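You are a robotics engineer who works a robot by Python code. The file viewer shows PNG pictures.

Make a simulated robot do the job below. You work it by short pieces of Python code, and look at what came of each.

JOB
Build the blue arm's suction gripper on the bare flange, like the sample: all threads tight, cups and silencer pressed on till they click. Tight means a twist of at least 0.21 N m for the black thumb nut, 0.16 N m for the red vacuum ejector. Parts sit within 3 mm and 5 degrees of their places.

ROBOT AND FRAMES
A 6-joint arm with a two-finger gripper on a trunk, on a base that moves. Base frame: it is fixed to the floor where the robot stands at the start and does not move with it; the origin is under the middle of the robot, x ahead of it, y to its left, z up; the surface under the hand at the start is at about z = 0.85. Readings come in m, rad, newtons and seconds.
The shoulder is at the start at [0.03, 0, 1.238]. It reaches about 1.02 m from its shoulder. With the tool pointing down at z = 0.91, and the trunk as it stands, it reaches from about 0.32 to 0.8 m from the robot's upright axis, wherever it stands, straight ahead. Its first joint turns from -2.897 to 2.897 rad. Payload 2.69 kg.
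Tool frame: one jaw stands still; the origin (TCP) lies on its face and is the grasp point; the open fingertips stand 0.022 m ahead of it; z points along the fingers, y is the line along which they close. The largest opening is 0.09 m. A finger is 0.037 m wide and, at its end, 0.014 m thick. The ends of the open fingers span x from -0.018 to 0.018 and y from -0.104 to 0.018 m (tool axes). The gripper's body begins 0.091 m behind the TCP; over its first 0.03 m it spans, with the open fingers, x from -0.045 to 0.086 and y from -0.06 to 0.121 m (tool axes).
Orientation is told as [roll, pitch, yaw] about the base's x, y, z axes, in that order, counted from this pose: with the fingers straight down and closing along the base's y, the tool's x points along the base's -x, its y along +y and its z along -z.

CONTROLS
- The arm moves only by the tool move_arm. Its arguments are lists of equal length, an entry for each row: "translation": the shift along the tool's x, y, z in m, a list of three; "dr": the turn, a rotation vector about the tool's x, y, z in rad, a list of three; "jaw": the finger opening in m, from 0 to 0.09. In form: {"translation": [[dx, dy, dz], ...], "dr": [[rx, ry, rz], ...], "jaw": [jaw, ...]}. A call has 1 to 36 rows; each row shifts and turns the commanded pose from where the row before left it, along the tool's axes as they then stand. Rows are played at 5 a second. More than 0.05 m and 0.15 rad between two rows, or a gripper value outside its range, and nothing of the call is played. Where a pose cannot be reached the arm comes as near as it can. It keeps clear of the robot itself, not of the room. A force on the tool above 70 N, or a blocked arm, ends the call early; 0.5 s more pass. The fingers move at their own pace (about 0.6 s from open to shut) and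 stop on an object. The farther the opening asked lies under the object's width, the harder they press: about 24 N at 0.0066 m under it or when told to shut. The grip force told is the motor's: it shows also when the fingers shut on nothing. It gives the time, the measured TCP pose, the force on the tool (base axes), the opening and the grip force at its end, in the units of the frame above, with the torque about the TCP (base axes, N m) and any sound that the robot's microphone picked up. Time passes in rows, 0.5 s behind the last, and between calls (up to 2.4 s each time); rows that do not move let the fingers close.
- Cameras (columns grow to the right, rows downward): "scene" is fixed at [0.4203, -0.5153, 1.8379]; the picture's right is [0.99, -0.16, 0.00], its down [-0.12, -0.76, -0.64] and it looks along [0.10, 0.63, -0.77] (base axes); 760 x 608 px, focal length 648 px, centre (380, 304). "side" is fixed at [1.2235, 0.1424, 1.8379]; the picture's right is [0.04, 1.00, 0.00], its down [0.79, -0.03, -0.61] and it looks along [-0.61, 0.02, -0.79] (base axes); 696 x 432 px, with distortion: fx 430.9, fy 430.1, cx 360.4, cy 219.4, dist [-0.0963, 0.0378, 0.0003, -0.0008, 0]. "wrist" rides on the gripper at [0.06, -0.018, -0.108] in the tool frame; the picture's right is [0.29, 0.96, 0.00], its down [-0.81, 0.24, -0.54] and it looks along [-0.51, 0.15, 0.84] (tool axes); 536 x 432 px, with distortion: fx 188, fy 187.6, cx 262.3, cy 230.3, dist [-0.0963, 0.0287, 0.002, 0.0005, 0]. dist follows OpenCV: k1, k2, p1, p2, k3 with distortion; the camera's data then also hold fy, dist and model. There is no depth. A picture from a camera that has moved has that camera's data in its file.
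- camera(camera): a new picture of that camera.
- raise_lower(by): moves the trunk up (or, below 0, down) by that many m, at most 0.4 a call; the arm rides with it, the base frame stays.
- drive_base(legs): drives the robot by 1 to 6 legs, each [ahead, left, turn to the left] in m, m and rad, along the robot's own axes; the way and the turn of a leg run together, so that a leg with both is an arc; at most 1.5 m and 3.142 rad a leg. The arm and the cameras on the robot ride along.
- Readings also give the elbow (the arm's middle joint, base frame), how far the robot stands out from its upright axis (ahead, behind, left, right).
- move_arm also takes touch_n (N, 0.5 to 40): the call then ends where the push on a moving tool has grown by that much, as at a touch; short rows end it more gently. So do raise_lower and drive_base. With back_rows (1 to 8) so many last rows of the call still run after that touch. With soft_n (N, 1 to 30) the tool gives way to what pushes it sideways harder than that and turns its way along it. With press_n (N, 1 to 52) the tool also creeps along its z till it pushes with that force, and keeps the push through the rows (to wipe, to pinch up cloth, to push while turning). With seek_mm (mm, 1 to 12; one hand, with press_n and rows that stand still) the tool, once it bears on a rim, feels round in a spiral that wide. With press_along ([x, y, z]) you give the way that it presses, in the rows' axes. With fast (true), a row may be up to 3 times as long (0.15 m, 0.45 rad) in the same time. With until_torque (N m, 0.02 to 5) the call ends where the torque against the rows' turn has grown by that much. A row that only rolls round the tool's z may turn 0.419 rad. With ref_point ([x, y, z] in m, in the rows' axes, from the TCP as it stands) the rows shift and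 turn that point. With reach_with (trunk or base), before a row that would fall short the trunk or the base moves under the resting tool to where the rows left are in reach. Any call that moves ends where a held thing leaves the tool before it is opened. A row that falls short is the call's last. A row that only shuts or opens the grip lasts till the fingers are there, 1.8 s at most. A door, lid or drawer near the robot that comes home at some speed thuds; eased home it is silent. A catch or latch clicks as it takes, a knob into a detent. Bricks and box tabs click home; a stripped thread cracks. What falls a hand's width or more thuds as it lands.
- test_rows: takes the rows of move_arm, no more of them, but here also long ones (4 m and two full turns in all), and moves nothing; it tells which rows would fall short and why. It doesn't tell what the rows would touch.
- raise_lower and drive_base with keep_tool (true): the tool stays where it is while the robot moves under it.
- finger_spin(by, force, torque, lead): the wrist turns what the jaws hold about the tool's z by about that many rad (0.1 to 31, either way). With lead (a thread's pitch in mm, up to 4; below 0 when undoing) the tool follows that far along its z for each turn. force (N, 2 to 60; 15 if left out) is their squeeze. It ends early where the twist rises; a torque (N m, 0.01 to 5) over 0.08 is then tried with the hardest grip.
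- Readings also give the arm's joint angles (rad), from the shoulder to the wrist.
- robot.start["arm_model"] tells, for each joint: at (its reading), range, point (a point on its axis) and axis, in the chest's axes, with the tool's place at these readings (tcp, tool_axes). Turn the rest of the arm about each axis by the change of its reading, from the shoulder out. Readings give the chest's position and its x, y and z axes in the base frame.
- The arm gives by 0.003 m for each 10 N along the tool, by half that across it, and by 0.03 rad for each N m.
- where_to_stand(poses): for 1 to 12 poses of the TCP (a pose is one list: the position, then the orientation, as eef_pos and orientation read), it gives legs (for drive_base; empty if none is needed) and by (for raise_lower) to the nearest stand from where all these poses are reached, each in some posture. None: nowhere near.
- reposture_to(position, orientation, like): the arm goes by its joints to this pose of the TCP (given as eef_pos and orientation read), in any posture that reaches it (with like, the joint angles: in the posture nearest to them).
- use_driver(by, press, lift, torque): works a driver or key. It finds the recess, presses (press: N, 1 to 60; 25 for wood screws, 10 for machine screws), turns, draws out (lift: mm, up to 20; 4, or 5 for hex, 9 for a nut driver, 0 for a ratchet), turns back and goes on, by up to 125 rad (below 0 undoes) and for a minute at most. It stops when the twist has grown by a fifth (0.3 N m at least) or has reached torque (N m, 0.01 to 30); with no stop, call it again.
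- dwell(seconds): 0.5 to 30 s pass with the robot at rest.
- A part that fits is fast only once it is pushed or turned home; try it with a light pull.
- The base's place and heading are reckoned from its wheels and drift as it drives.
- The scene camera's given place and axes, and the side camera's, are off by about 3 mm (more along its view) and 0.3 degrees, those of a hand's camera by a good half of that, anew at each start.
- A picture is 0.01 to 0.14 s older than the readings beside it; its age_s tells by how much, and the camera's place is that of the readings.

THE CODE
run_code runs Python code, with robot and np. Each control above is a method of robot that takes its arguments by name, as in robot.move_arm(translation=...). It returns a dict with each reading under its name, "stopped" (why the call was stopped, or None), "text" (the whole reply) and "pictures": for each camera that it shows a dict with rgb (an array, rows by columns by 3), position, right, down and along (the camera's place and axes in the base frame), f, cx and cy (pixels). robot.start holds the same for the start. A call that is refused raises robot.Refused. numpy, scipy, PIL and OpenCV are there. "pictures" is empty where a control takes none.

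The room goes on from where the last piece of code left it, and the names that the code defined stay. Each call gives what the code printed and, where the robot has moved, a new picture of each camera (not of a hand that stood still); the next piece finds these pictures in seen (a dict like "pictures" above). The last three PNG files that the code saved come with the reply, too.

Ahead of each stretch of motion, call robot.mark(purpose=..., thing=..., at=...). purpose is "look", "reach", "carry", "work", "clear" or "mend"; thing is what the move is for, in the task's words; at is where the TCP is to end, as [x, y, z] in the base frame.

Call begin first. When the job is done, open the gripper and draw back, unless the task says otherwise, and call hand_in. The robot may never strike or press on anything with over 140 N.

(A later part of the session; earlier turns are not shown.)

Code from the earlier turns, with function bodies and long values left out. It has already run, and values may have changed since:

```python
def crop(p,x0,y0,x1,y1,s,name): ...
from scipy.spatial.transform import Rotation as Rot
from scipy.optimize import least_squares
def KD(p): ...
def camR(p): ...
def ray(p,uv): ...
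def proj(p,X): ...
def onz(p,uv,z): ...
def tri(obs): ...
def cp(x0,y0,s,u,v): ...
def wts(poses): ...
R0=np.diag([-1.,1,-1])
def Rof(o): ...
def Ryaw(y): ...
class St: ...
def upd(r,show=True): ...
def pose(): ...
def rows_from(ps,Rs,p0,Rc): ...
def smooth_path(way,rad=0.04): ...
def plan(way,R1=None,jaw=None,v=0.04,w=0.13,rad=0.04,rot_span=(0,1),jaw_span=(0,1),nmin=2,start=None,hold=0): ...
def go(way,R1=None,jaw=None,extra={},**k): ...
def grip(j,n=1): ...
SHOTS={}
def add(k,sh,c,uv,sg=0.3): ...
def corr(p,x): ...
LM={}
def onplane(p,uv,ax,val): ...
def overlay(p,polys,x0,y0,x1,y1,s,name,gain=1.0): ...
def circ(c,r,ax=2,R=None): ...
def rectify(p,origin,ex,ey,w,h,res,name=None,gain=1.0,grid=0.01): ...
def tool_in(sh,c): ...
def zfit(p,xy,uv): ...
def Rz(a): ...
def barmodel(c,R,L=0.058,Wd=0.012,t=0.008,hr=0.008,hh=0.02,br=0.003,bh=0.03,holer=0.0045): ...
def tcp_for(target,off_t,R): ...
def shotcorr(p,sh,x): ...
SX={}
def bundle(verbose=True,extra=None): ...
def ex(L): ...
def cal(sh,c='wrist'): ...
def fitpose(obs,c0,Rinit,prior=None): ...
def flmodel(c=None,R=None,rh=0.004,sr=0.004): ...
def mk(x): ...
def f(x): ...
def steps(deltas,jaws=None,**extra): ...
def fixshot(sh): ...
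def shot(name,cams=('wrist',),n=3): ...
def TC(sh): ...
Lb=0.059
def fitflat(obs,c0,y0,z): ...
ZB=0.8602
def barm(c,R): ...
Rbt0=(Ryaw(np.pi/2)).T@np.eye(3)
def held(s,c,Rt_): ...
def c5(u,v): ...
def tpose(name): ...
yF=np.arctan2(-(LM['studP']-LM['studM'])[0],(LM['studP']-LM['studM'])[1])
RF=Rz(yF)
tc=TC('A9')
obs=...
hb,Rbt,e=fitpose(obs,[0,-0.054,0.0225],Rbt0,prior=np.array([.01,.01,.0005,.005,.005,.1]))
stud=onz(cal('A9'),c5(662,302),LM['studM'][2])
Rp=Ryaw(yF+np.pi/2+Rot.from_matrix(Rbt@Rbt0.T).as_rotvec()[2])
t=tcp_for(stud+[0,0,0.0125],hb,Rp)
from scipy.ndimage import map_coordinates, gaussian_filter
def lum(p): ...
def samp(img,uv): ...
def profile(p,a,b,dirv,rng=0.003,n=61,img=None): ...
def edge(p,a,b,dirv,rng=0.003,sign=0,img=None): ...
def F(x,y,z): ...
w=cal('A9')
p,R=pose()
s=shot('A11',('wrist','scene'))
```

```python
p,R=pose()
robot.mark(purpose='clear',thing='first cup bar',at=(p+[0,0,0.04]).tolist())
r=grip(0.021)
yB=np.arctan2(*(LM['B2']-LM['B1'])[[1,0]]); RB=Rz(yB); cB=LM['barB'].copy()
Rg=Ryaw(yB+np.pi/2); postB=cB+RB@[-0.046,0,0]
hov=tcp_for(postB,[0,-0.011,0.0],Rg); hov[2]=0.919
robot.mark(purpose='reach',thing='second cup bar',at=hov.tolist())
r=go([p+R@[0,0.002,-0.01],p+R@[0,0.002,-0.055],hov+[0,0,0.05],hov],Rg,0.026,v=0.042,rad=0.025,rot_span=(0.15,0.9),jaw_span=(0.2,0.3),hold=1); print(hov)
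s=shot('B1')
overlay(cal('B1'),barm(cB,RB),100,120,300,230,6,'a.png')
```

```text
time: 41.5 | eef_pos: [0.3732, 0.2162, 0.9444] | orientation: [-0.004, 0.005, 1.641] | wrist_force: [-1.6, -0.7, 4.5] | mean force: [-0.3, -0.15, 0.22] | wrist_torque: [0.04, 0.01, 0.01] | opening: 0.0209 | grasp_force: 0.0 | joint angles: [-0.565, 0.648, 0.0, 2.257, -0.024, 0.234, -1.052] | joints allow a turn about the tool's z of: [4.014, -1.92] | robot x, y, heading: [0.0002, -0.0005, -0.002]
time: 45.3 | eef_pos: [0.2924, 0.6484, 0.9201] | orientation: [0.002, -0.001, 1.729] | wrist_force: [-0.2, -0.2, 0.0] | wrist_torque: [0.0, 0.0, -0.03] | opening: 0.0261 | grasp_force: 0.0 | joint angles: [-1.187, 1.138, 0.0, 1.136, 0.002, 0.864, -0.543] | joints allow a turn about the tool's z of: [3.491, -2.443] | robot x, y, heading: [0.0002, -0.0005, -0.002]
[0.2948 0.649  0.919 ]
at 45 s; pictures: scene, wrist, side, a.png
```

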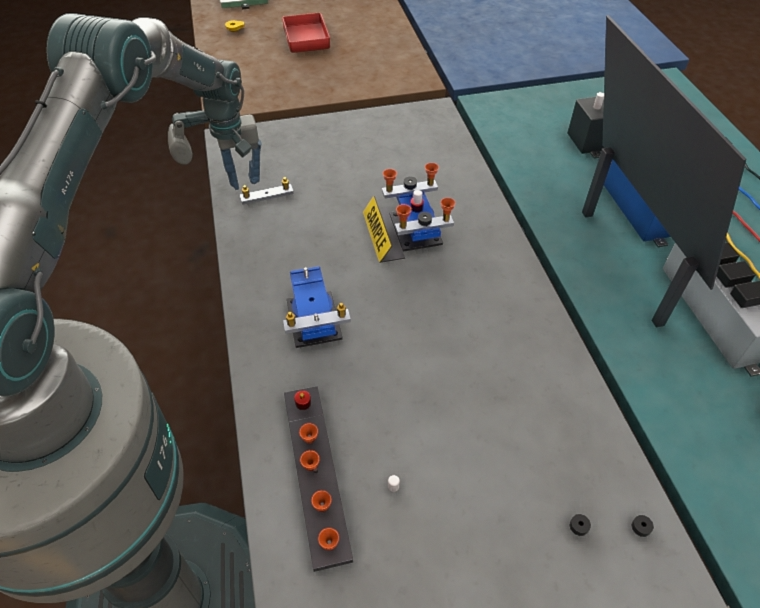

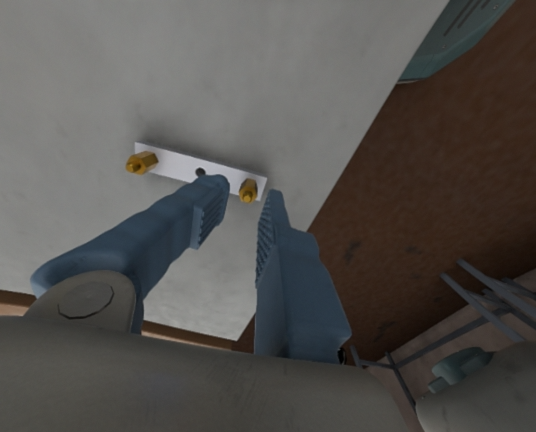

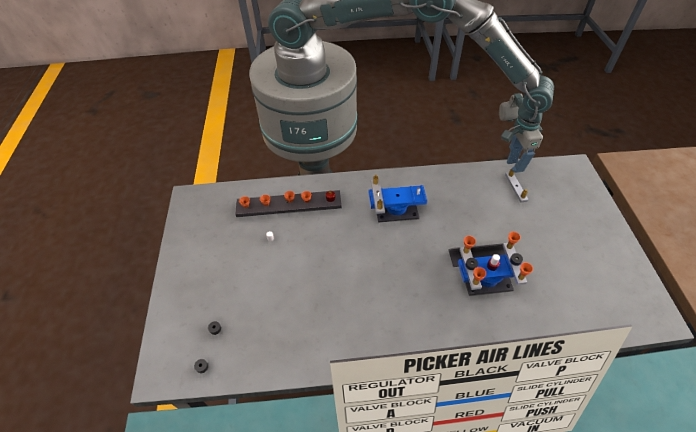

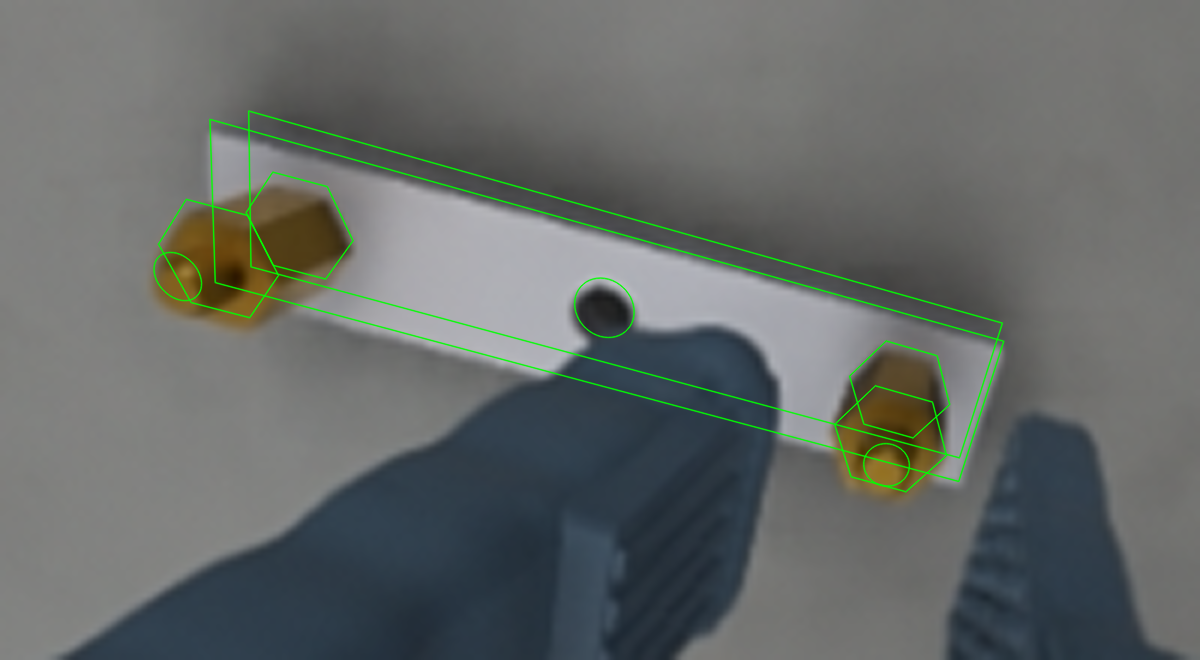

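```python
w=cal('B1')
def c6(u,v): return cp(100,120,6,u,v)
add('barB','B1','wrist',c6(603,314),.25); add('B1','B1','wrist',c6(884,474),.35); add('B2','B1','wrist',c6(175,288),.5)
cB,yB,e=fitflat([(w,[0,0,0],c6(603,314)),(w,[-.046,0,.0305],c6(884,474)),(w,[.046,0,.0305],c6(175,288)),(w,[Lb,-.012,0],c6(209,129)),(w,[-Lb,-.012,0],c6(1003,345)),(w,[-Lb,.012,0],c6(959,488))],cB,yB,ZB); print(cB,yB,e)
RB=Rz(yB); Rg=Ryaw(yB+np.pi/2); postB=cB+RB@[-0.046,0,0]
tg=tcp_for(postB,[0,-0.0088,0.0],Rg); tg[2]=0.8836
mid=tcp_for(postB,[0,-0.0105,0.0],Rg); mid[2]=0.896
robot.mark(purpose='reach',thing='second cup bar',at=tg.tolist())
r=go([mid,tg],Rg,0.024,v=0.01,rad=0.01,start=(s['eef'],s['R']),hold=1); print(tg)
r=grip(0.0)
s=shot('B2')
crop(s['wrist'],70,130,300,250,5,'a.png')
```

```text
[0.3509 0.6589 0.8602] 0.15879539216943195 [ 0.1  0.2  0.1 -0.2  0.2 -0.   0.1 -0.  -0.2  0.2 -0.3 -0.3]
time: 46.9 | eef_pos: [0.2958, 0.6504, 0.883] | orientation: [-0.001, -0.008, 1.729] | wrist_force: [0.1, 0.0, -0.6] | wrist_torque: [0.03, 0.0, -0.01] | opening: 0.0228 | grasp_force: 0.1 | joint angles: [-1.183, 1.204, 0.0, 1.103, 0.005, 0.824, -0.55] | joints allow a turn about the tool's z of: [3.491, -2.443] | robot x, y, heading: [0.0002, -0.0005, -0.002]
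[0.2968 0.6502 0.8836]
time: 48.3 | eef_pos: [0.2953, 0.6499, 0.8839] | orientation: [0.003, -0.006, 1.731] | wrist_force: [0.1, -0.7, 0.1] | mean force: [-0.05, 0.18, -0.02] | wrist_torque: [0.02, 0.06, 0.0] | opening: 0.0144 | grasp_force: 23.9 | joint angles: [-1.182, 1.203, 0.0, 1.103, 0.007, 0.829, -0.553] | joints allow a turn about the tool's z of: [3.491, -2.443] | robot x, y, heading: [0.0002, -0.0005, -0.002]
at 48 s; pictures: scene, wrist, side, a.png
```

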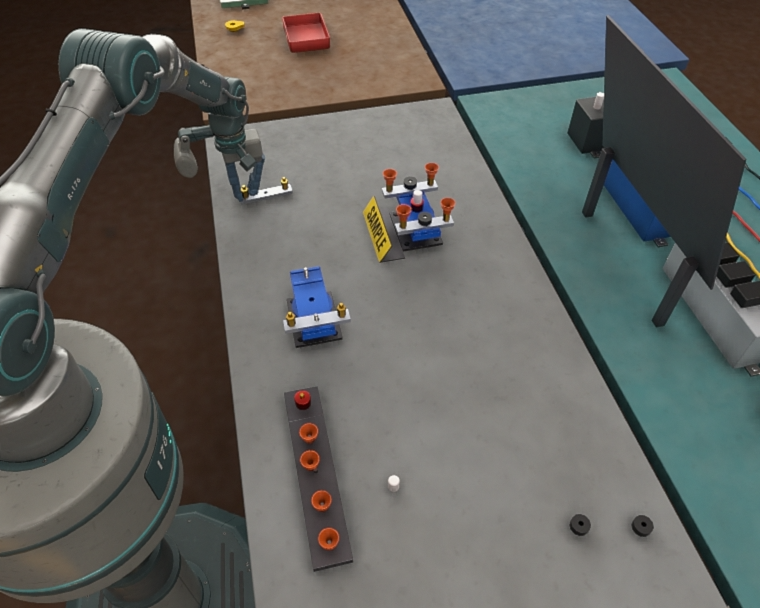

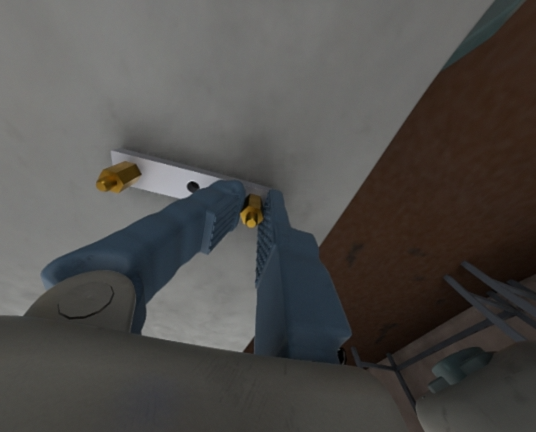

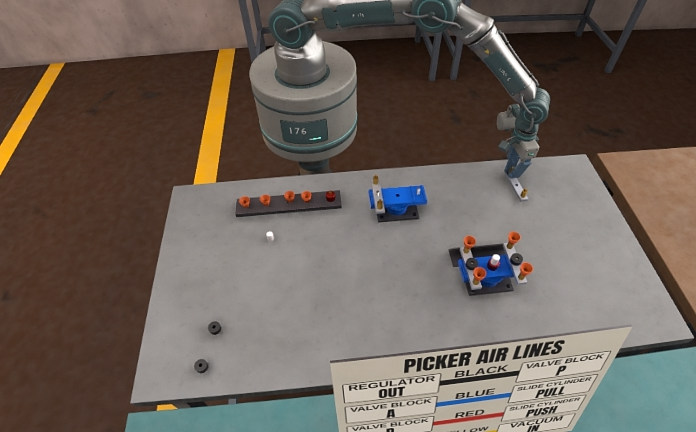

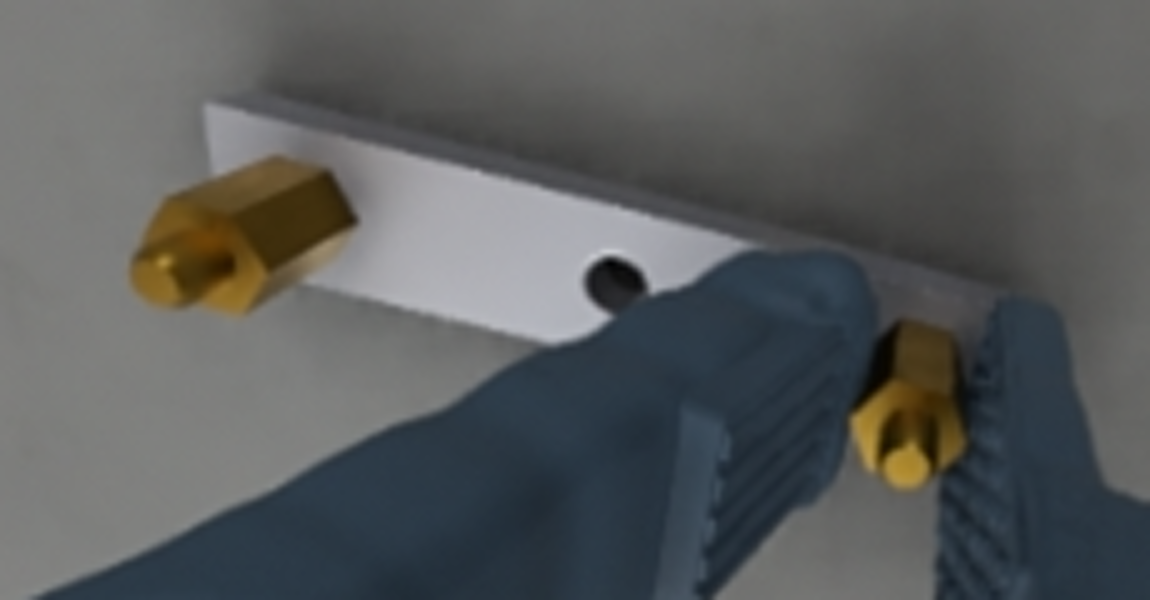

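```python
Rp=Ryaw(yF+np.pi/2); t=tcp_for(LM['studP']+RF@[0,0.024,0],hb,Rp); t[2]=0.976
p,R=pose()
robot.mark(purpose='carry',thing='second cup bar',at=t.tolist())
r=go([[p[0],p[1]-0.005,0.945],t+RF@[0,0.07,0.006],t],Rp,v=0.026,rad=0.06,rot_span=(0.1,0.9),hold=1,start=(s['eef'],s['R'])); print(t)
s=shot('B3')
overlay(cal('B3'),barm(*held(s,hb,Rbt))+flmodel(),70,0,330,240,4,'a.png')
crop(s['wrist'],70,50,310,250,5,'b.png')
```

```text
time: 52.4 | eef_pos: [0.362, 0.3536, 0.9778] | orientation: [-0.002, 0.007, 1.649] | wrist_force: [0.0, -0.1, -0.8] | wrist_torque: [0.0, 0.04, 0.02] | opening: 0.0144 | grasp_force: 24.1 | joint angles: [-0.822, 0.656, 0.0, 2.018, -0.017, 0.464, -0.81] | joints allow a turn about the tool's z of: [3.84, -2.094] | robot x, y, heading: [0.0002, -0.0005, -0.002]
[0.3631 0.3544 0.976 ]
at 52 s; pictures: scene, wrist, side, a.png, b.png
```

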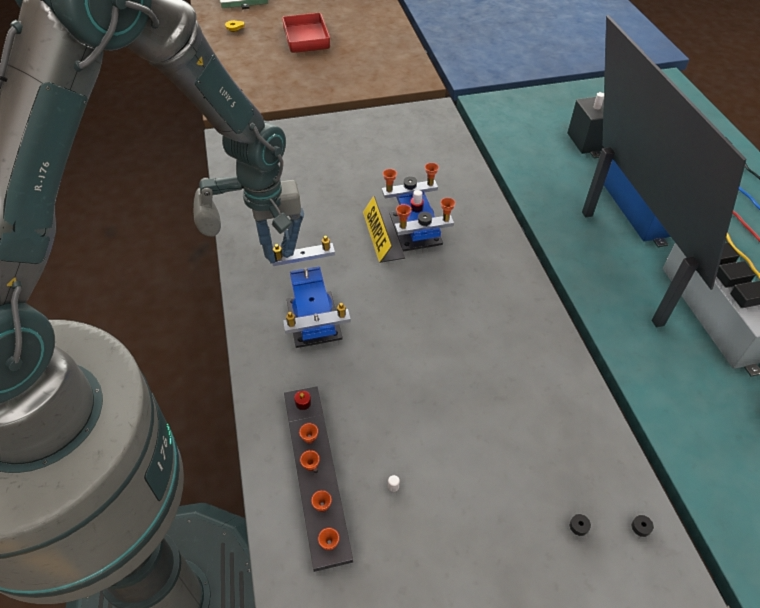

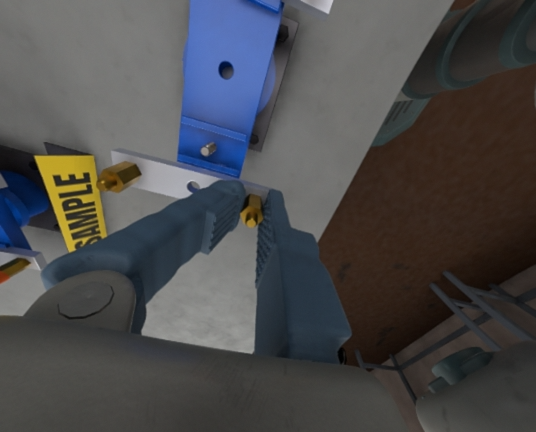

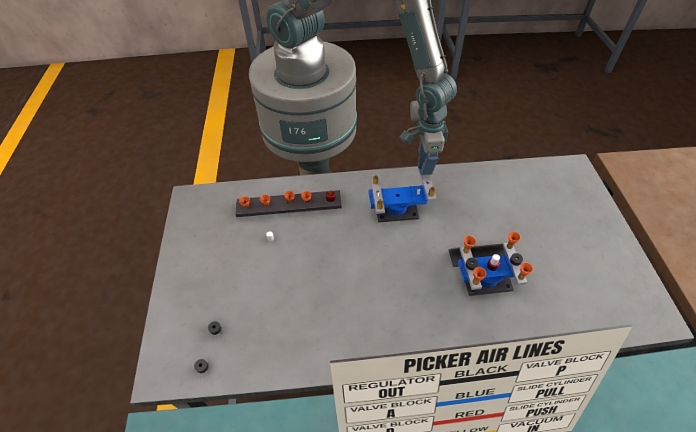

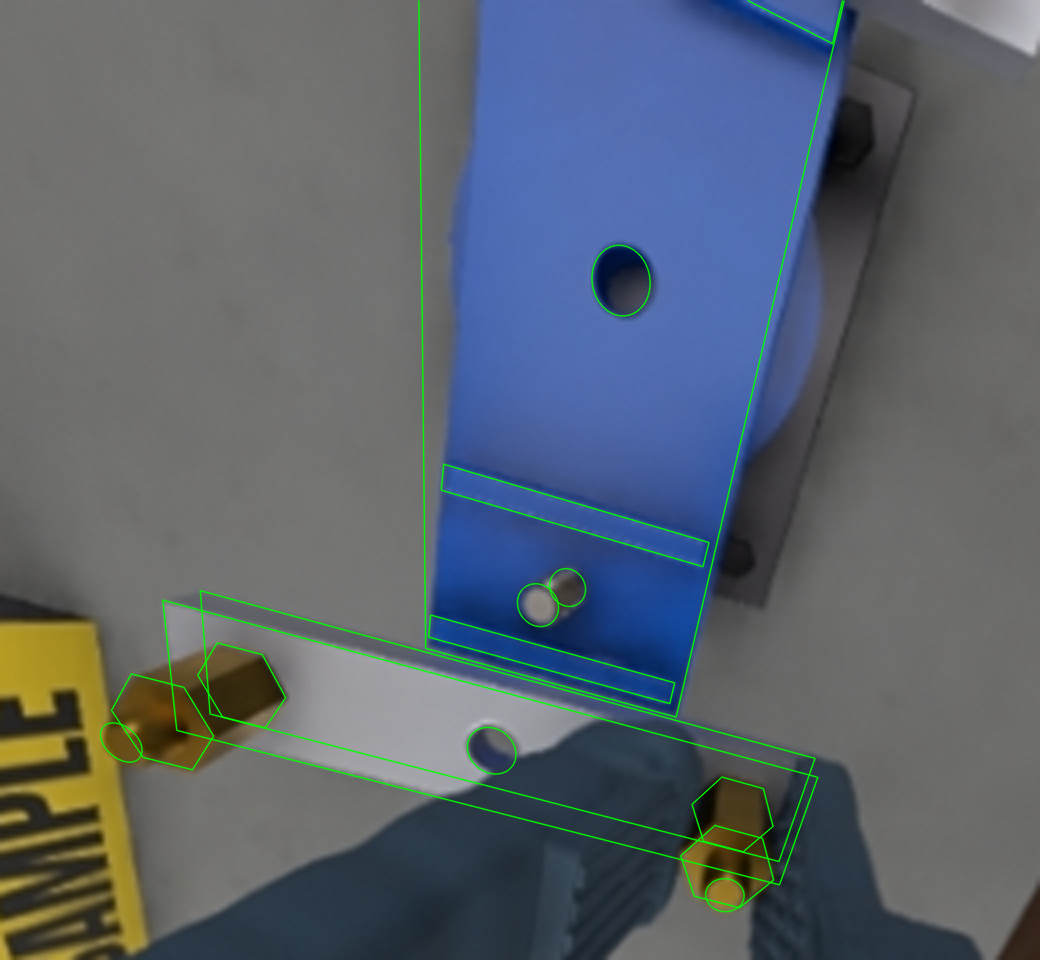

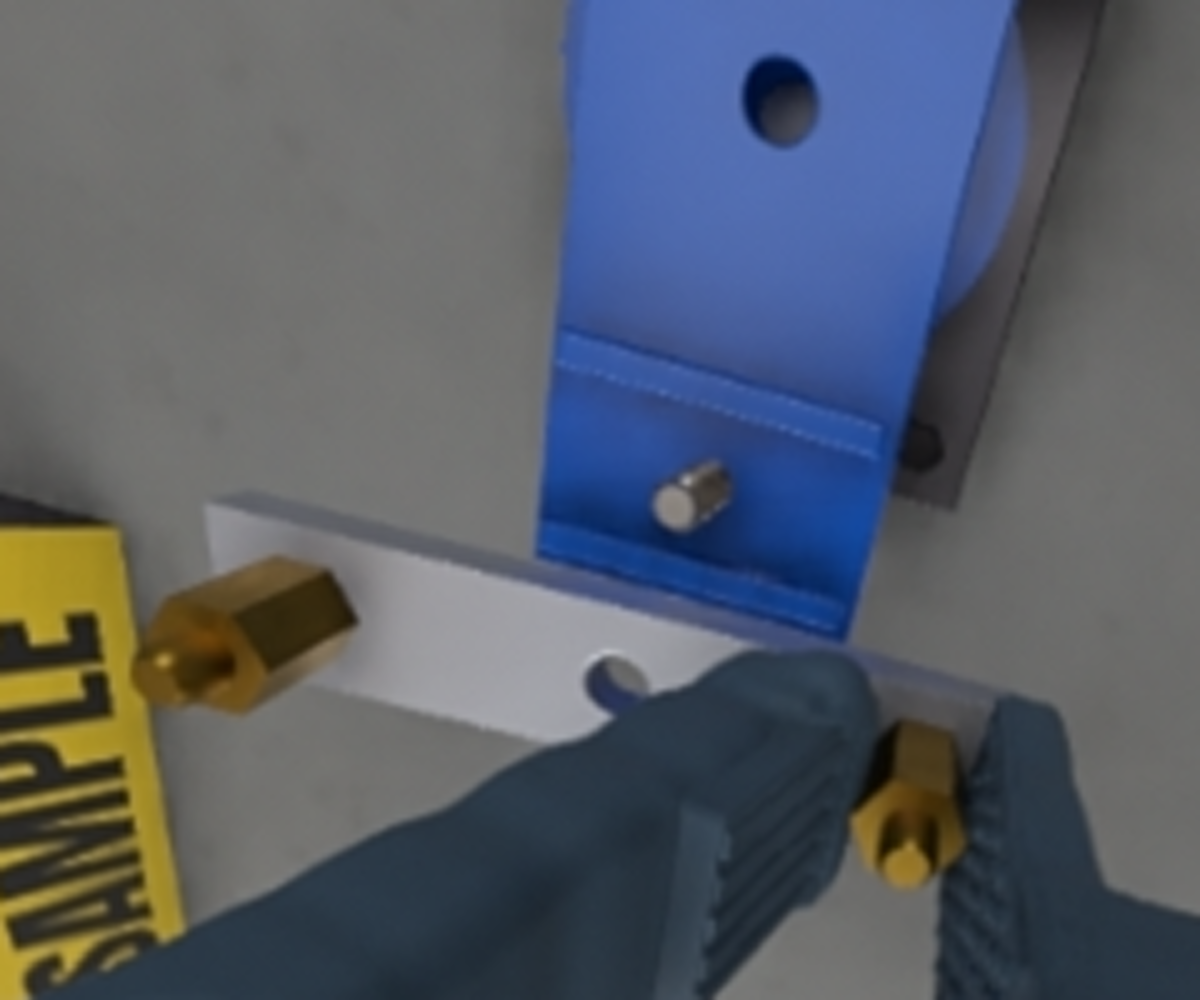

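```python
def chan(p,mode):
    f=p['rgb'].astype(float)
    if mode=='lum': return lum(p)
    if mode=='r': return f[...,0]
    if mode=='b': return f[...,2]
    if mode=='rb': return f[...,0]-f[...,2]
def fitcirc(p,c,r,rng=0.0015,sign=0,mode='lum',ang=(0,360),fixr=False,it=2,n=48):
    img=chan(p,mode); c=np.array(c,float); r0=r
    for _ in range(it):
        A=np.radians(np.linspace(ang[0],ang[1],n,endpoint=False)); D=np.c_[np.cos(A),np.sin(A),0*A]
        ts=np.linspace(-rng,rng,41)
        X=c+(r+ts)[None,:,None]*D[:,None,:]
        v=samp(img,proj(p,X.reshape(-1,3))).reshape(n,-1); g=np.gradient(v,axis=1); g=np.abs(g) if sign==0 else g*sign
        i=g.argmax(1); gm=g.max(1); ok=(i>0)&(i<40)&(gm>0.25*np.percentile(gm,75))
        Pn=(c+(r+ts[i])[:,None]*D)[ok,:2]
        sol=least_squares(lambda x:(np.linalg.norm(Pn-x[:2],axis=1)-(r0 if fixr else x[2]))*1000,[c[0],c[1],r],loss='cauchy',f_scale=0.2,x_scale=.001)
        c[:2]=sol.x[:2]; r=r0 if fixr else sol.x[2]
    return c,round(r,5),round(float(np.median(np.abs(sol.fun))),3),int(ok.sum())
def c5(u,v): return cp(70,50,5,u,v)
w=cal('B3'); h3=fitcirc(w,LM['hole'],.0055,sign=1,mode='b'); s3=fitcirc(w,LM['studP'],.0032,rng=.001,sign=-1); print(h3,s3,onz(w,c5(675,510),LM['studP'][2]))
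add('hole','B3','wrist',proj(w,h3[0])[0],.2); add('studP','B3','wrist',proj(w,s3[0])[0],.2); add('fb2','B3','wrist',c5(957,510),.5)
tc=TC('B3')
obs=[(tc,[0,0,0],c5(617,685)),(tc,[0,0,0],c5(617,685)),(tc,[-.046,0,.0305],c5(907,866)),(tc,[.046,0,.0305],c5(158,681)),(tc,[Lb,-.012,0],c5(205,502)),(tc,[.046-.008,0,0],c5(359,620)),(tc,[.046-.008,0,.021],c5(269,671))]
hb,Rbt,e=fitpose(obs,[0,-0.054,0.0230],Rbt0,prior=np.array([.01,.01,.0005,.005,.005,.1])); print(hb,Rot.from_matrix(Rbt@Rbt0.T).as_rotvec(),e)
Rp=Ryaw(yF+np.pi/2+Rot.from_matrix(Rbt@Rbt0.T).as_rotvec()[2])
t=tcp_for(s3[0]+[0,0,0.0135],hb,Rp); print(t)
robot.mark(purpose='carry',thing='second cup bar',at=t.tolist())
r=go([t],Rp,v=0.01,start=(s['eef'],s['R']),hold=1)
s=shot('B4'); w=cal('B4'); h4=fitcirc(w,LM['hole'],.0055,sign=1,mode='b'); print(h4)
stud=s3[0]+h4[0]-h3[0]; hc,hR=held(s,hb,Rbt)
print('hole-stud',hc-stud,Rot.from_matrix(hR).as_euler('xyz'),yF)
overlay(w,barm(hc,hR)+[(circ(h4[0],h4[1]),(255,0,0)),(circ(stud,.004),(255,0,0))],70,50,310,250,5,'a.png')
```

```text
(array([0.4218, 0.2775, 0.9116]), np.float64(0.00571), 0.072, 48) (array([0.4178, 0.3355, 0.9357]), np.float64(0.00311), 0.041, 48) [0.4175 0.3358 0.9357]
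[-0.0003 -0.0533  0.0229] [ 0.0041  0.0049 -0.0067] [-0.1  0.2 -0.1  0.2  0.  -0.2 -0.7 -0.1  0.4 -0.   0.2  0.3  0.4 -0.2 -0.   0.  -0.1  0.3  0.4 -0. ]
[0.3646 0.3314 0.9721]
time: 53.7 | eef_pos: [0.3647, 0.3325, 0.9724] | orientation: [0.0, -0.002, 1.641] | wrist_force: [0.6, 1.2, -1.4] | wrist_torque: [-0.03, 0.07, -0.01] | opening: 0.0144 | grasp_force: 24.1 | joint angles: [-0.782, 0.651, 0.0, 2.066, 0.002, 0.419, -0.86] | joints allow a turn about the tool's z of: [3.84, -2.094] | robot x, y, heading: [0.0002, -0.0005, -0.002]
(array([0.4224, 0.2778, 0.9116]), np.float64(0.00571), 0.081, 48)
hole-stud [ 0.0002 -0.0003  0.0137] [-0.0022 -0.0045  0.0763] 0.07655923363163868
at 54 s; pictures: scene, wrist, side, a.png
```

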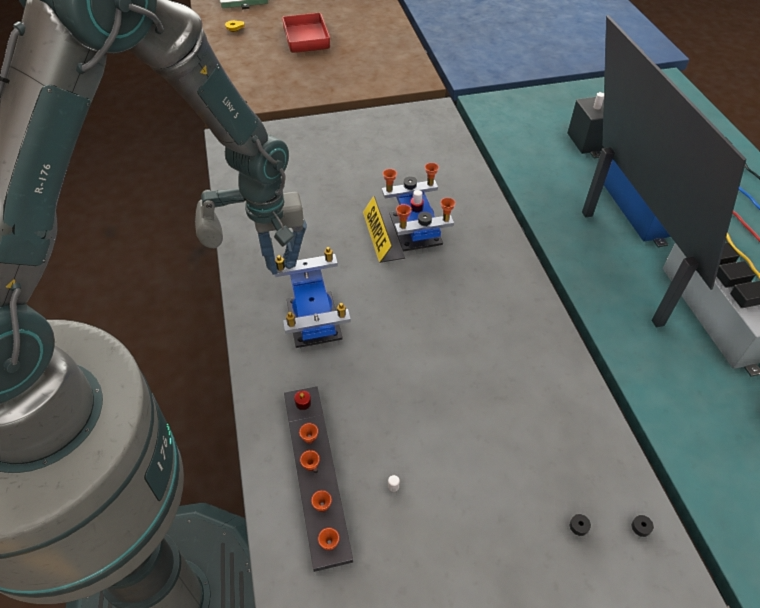

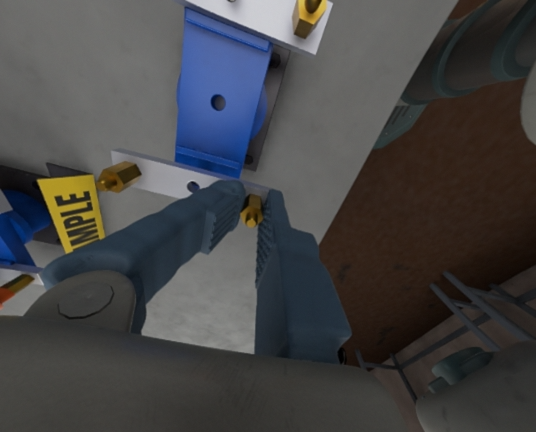

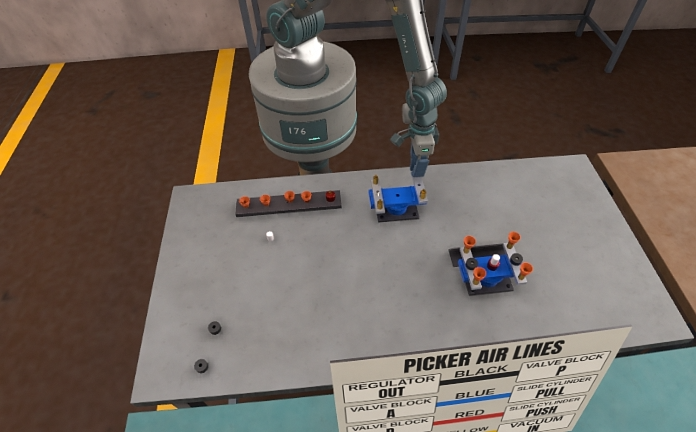

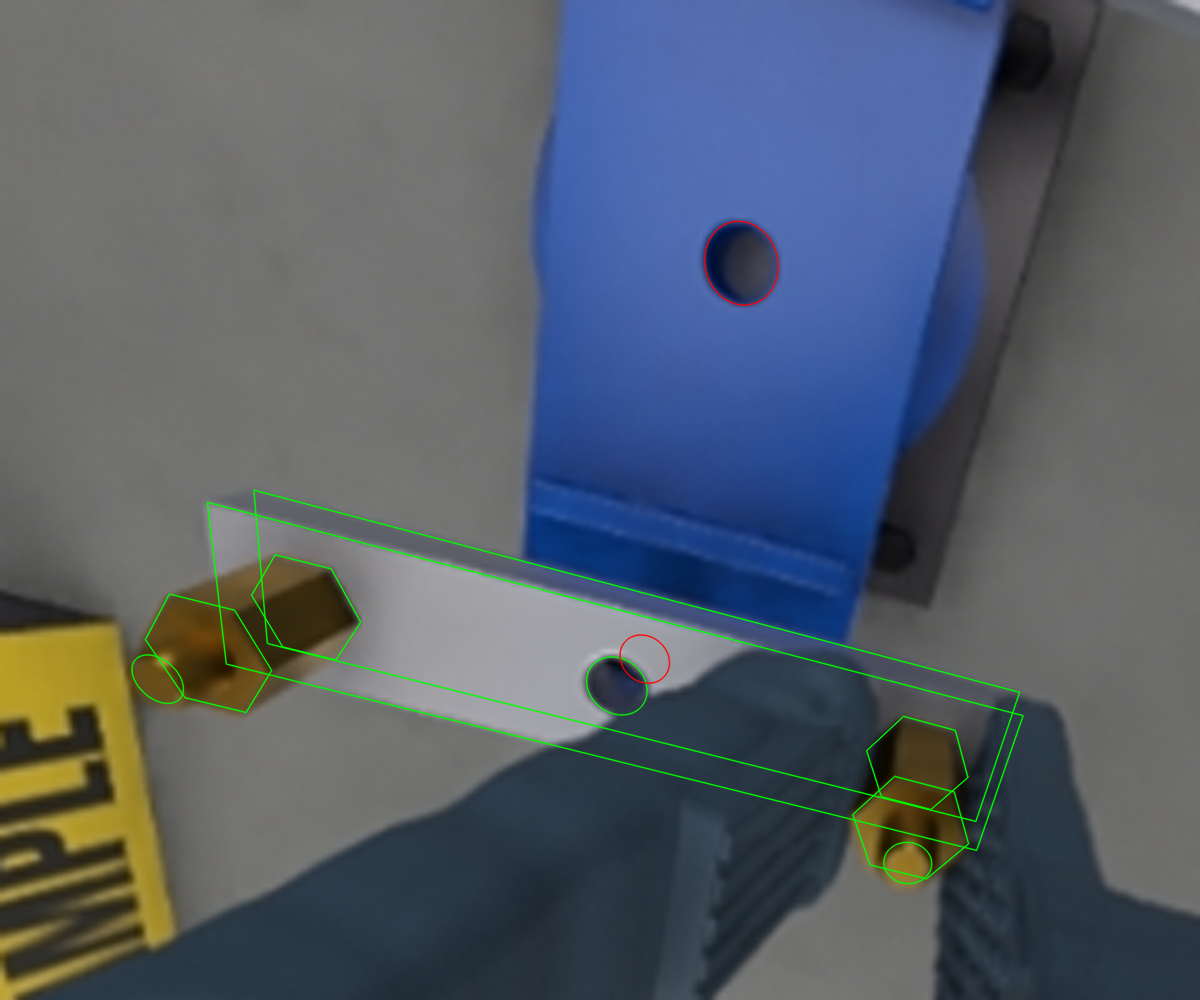

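```python
add('hole','B4','wrist',proj(w,h4[0])[0],.2)
p,R=pose()
robot.mark(purpose='carry',thing='second cup bar',at=[p[0],p[1],0.945])
r=steps([[-0.0002,0.0003,-0.002]]+[[0,0,-0.0015]]*4+[[0,0,-0.003]]*4+[[0,0,-0.0015]]*8,touch_n=3.0)
s=shot('B5',('wrist','scene'))
crop(s['wrist'],70,0,350,260,4,'a.png')
crop(s['scene'],255,240,370,360,9,'b.png')
```

```text
time: 56.7 | eef_pos: [0.3631, 0.3332, 0.9501] | orientation: [0.0, -0.002, 1.641] | wrist_force: [1.2, 0.1, -0.8] | wrist_torque: [-0.04, 0.07, 0.0] | opening: 0.0144 | grasp_force: 23.9 | joint angles: [-0.785, 0.702, 0.0, 2.059, 0.002, 0.377, -0.855] | joints allow a turn about the tool's z of: [3.84, -2.094] | robot x, y, heading: [0.0002, -0.0005, -0.002] | stopped in row 13: the force on the tool changed by as much as was asked; the commanded pose now lies on the row's line, as far along as the tool got
at 57 s; pictures: scene, wrist, side, a.png, b.png
```

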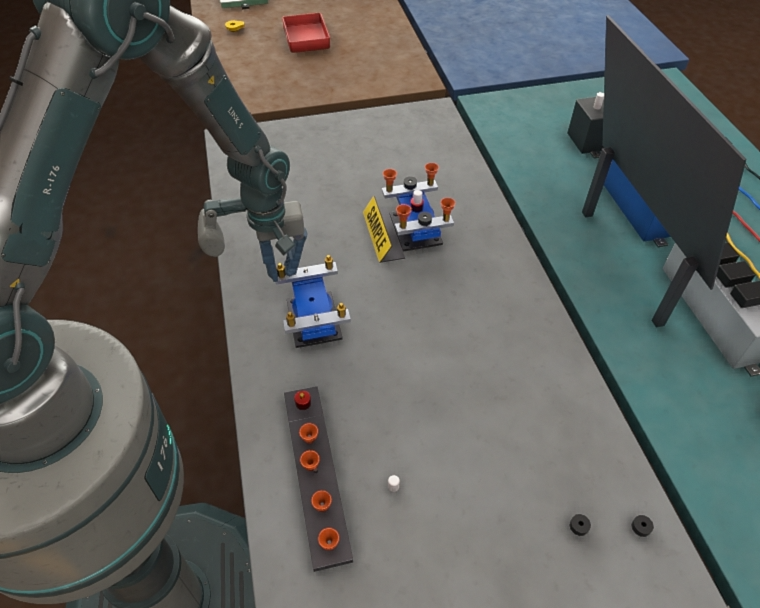

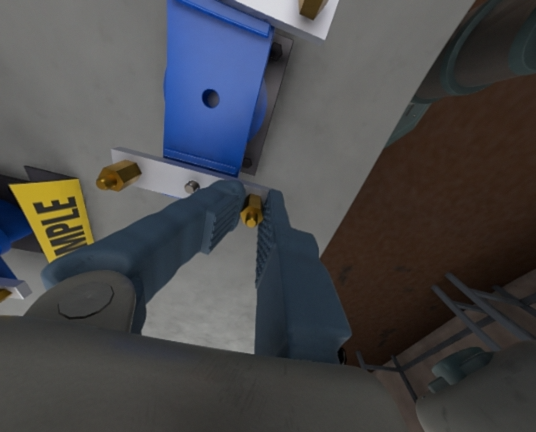

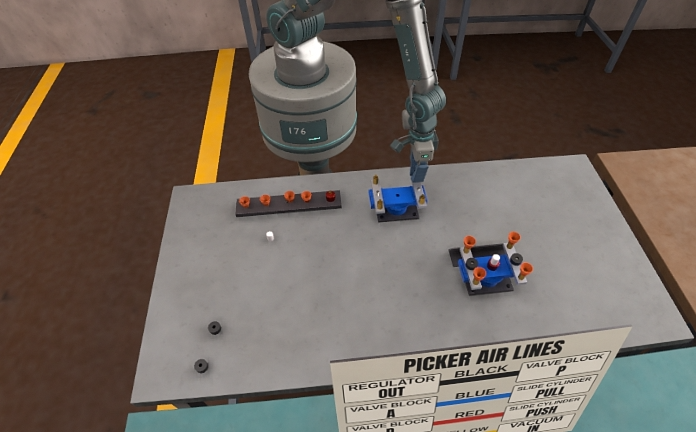

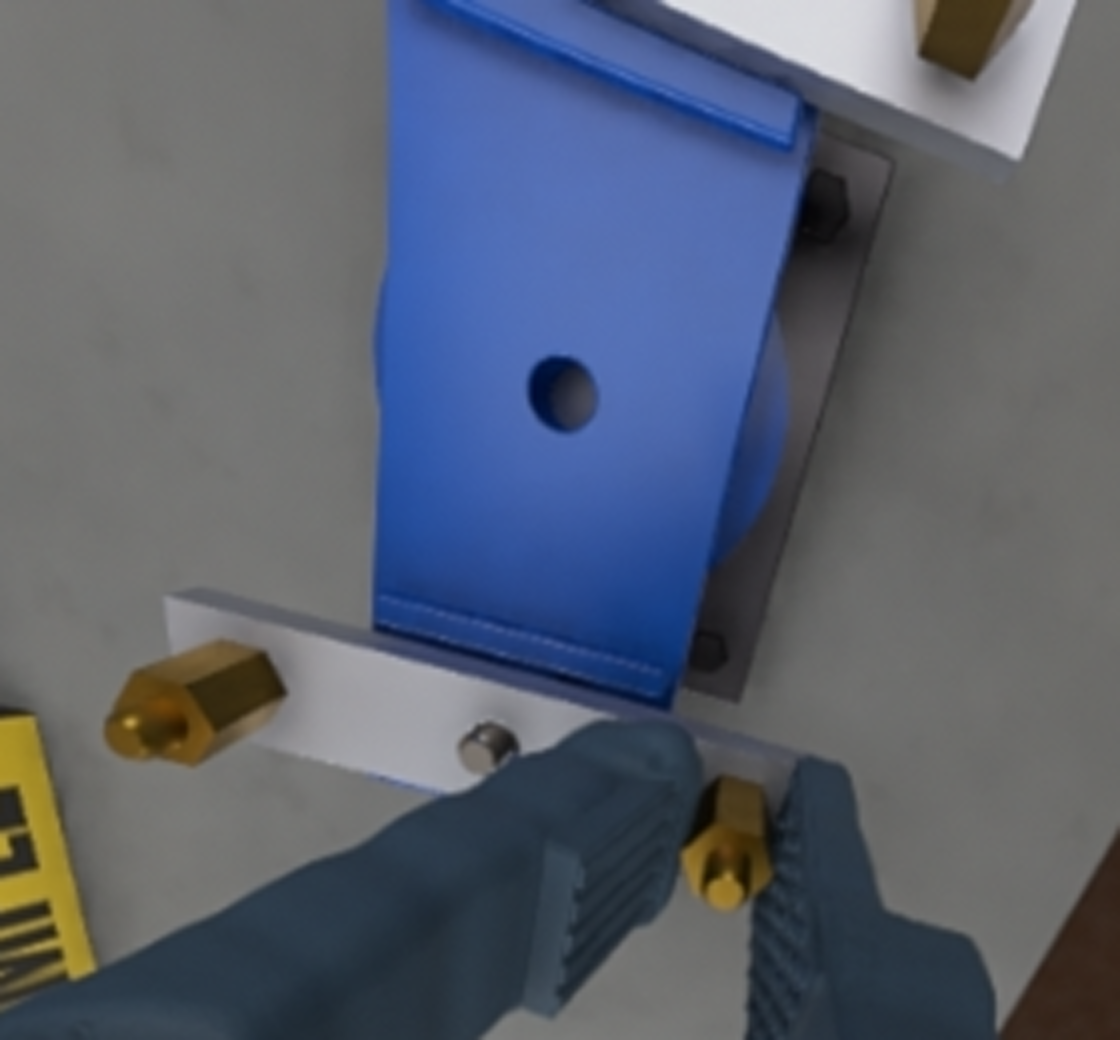

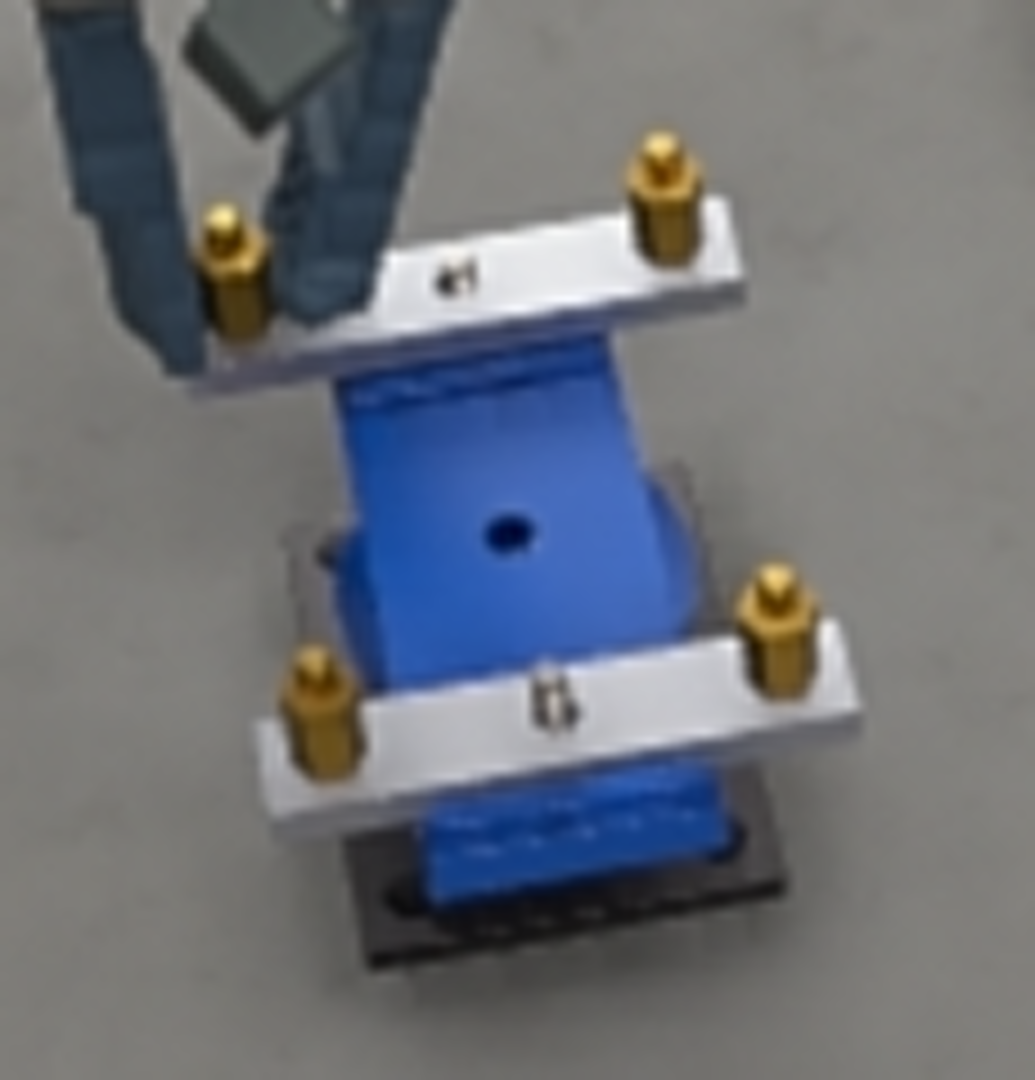

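```python
for nm in('B4','B5'):
    sh=SHOTS[nm]; w=cal(nm); h=fitcirc(w,LM['hole'],.0055,sign=1,mode='b'); zb=(sh['eef']+sh['R']@hb)[2]-LM['hole'][2]
    def G(x,y,z): return h[0]+RF@np.array([x,y,z])
    print(nm,h,zb,sh['eef'],sh['ori'])
    for x0,x1 in[(0.03,0.055),(0.0,0.025),(-0.02,0.0)]:
        print(' bar edge',x0,x1,edge(w,G(x0,.046,zb),G(x1,.046,zb),RF[:,1],sign=1))
    for x0,x1 in[(0.01,0.026),(-0.026,-0.01)]:
        print(' rib',x0,x1,edge(w,G(x0,.045,.004),G(x1,.045,.004),RF[:,1],sign=-1,rng=.002))
_=rectify(w,G(-.07,.085,zb),RF[:,0],-RF[:,1],0.14,0.1,0.0001,'a.png',1.2)
```

```text
B4 (array([0.4224, 0.2778, 0.9116]), np.float64(0.00571), 0.081, 48) 0.03775494782678801 [0.3653 0.3314 0.9723] [-0.0005 -0.0027  1.6404]
 bar edge 0.03 0.055 (-0.14, 3.65)
 bar edge 0.0 0.025 (-0.15, 6.78)
 bar edge -0.02 0.0 (-0.19, 5.56)
 rib 0.01 0.026 (0.41, 1.78)
 rib -0.026 -0.01 (0.57, 1.57)
B5 (array([0.4225, 0.2779, 0.9116]), np.float64(0.00573), 0.1, 48) 0.015900558405967935 [0.3647 0.3327 0.9505] [ 0.0003 -0.0014  1.641 ]
 bar edge 0.03 0.055 (0.22, 3.87)
 bar edge 0.0 0.025 (0.44, 7.69)
 bar edge -0.02 0.0 (0.64, 6.47)
 rib 0.01 0.026 (0.42, 3.03)
 rib -0.026 -0.01 (0.57, 2.32)
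at 57 s; pictures: a.png
```

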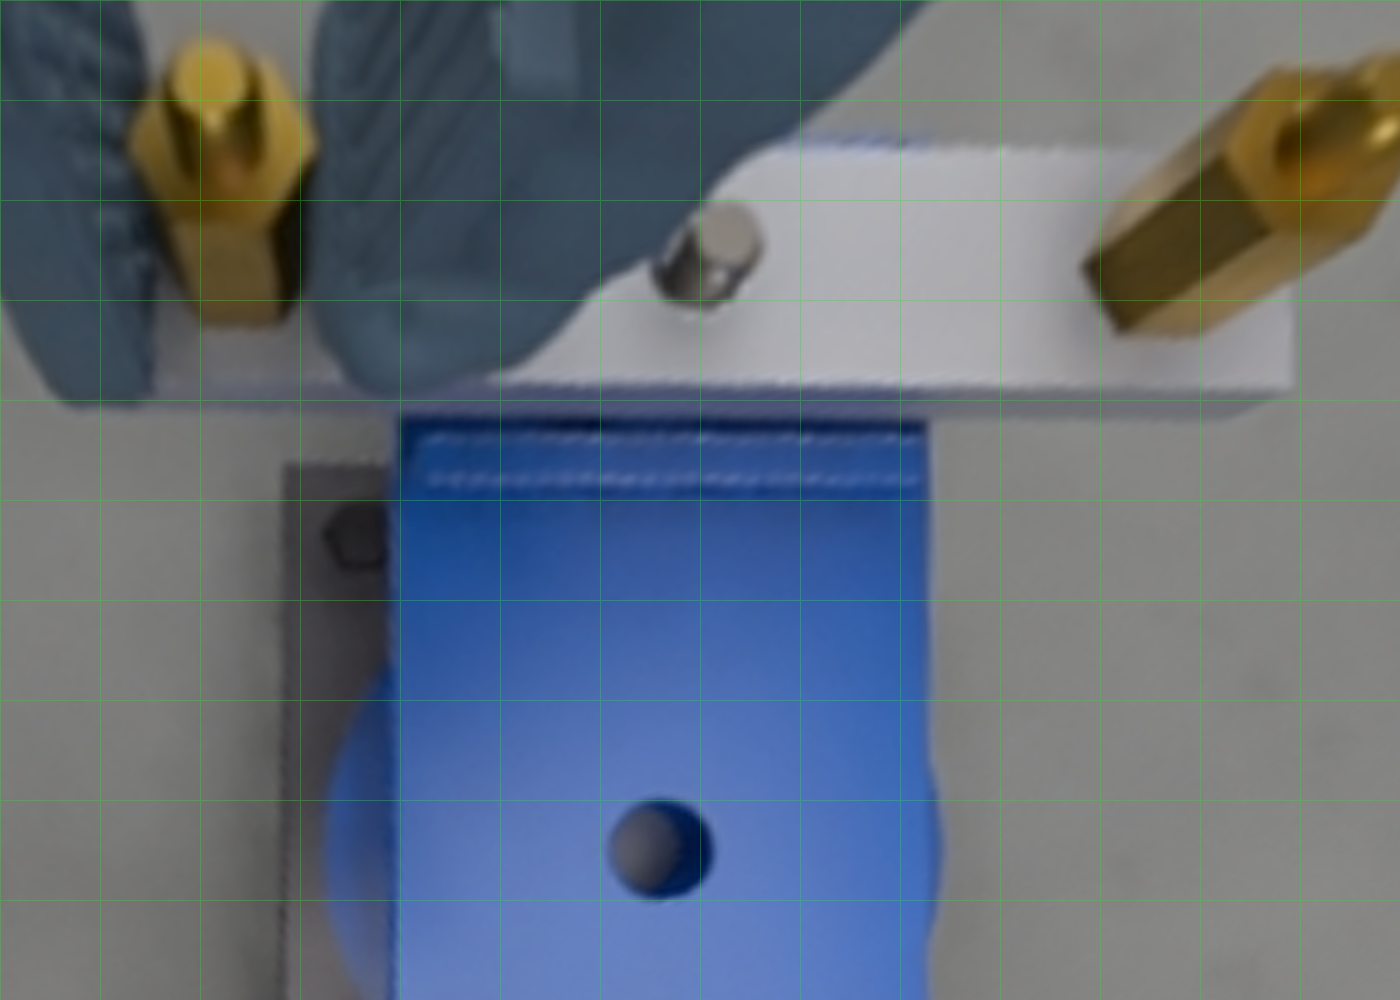

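```python
d=RF@[0.0001,-0.001,0.0]
r=steps([d,[0,0,-0.0005]]+[[0,0,-0.0012]]*7,touch_n=3.0)
s=shot('B6',('wrist','scene'))
crop(s['scene'],255,240,370,360,9,'b.png')
print(s['eef'])
```

```text
time: 58.8 | eef_pos: [0.3636, 0.3306, 0.9453] | orientation: [0.0, -0.002, 1.641] | wrist_force: [0.0, 0.2, -0.7] | wrist_torque: [0.02, 0.09, 0.0] | opening: 0.0144 | grasp_force: 24.5 | joint angles: [-0.782, 0.71, 0.0, 2.063, 0.002, 0.365, -0.86] | joints allow a turn about the tool's z of: [3.84, -2.094] | robot x, y, heading: [0.0002, -0.0005, -0.002] | stopped in row 8: the force on the tool changed by as much as was asked; the commanded pose now lies on the row's line, as far along as the tool got
[0.3645 0.3306 0.9458]
at 59 s; pictures: scene, wrist, side, b.png
```

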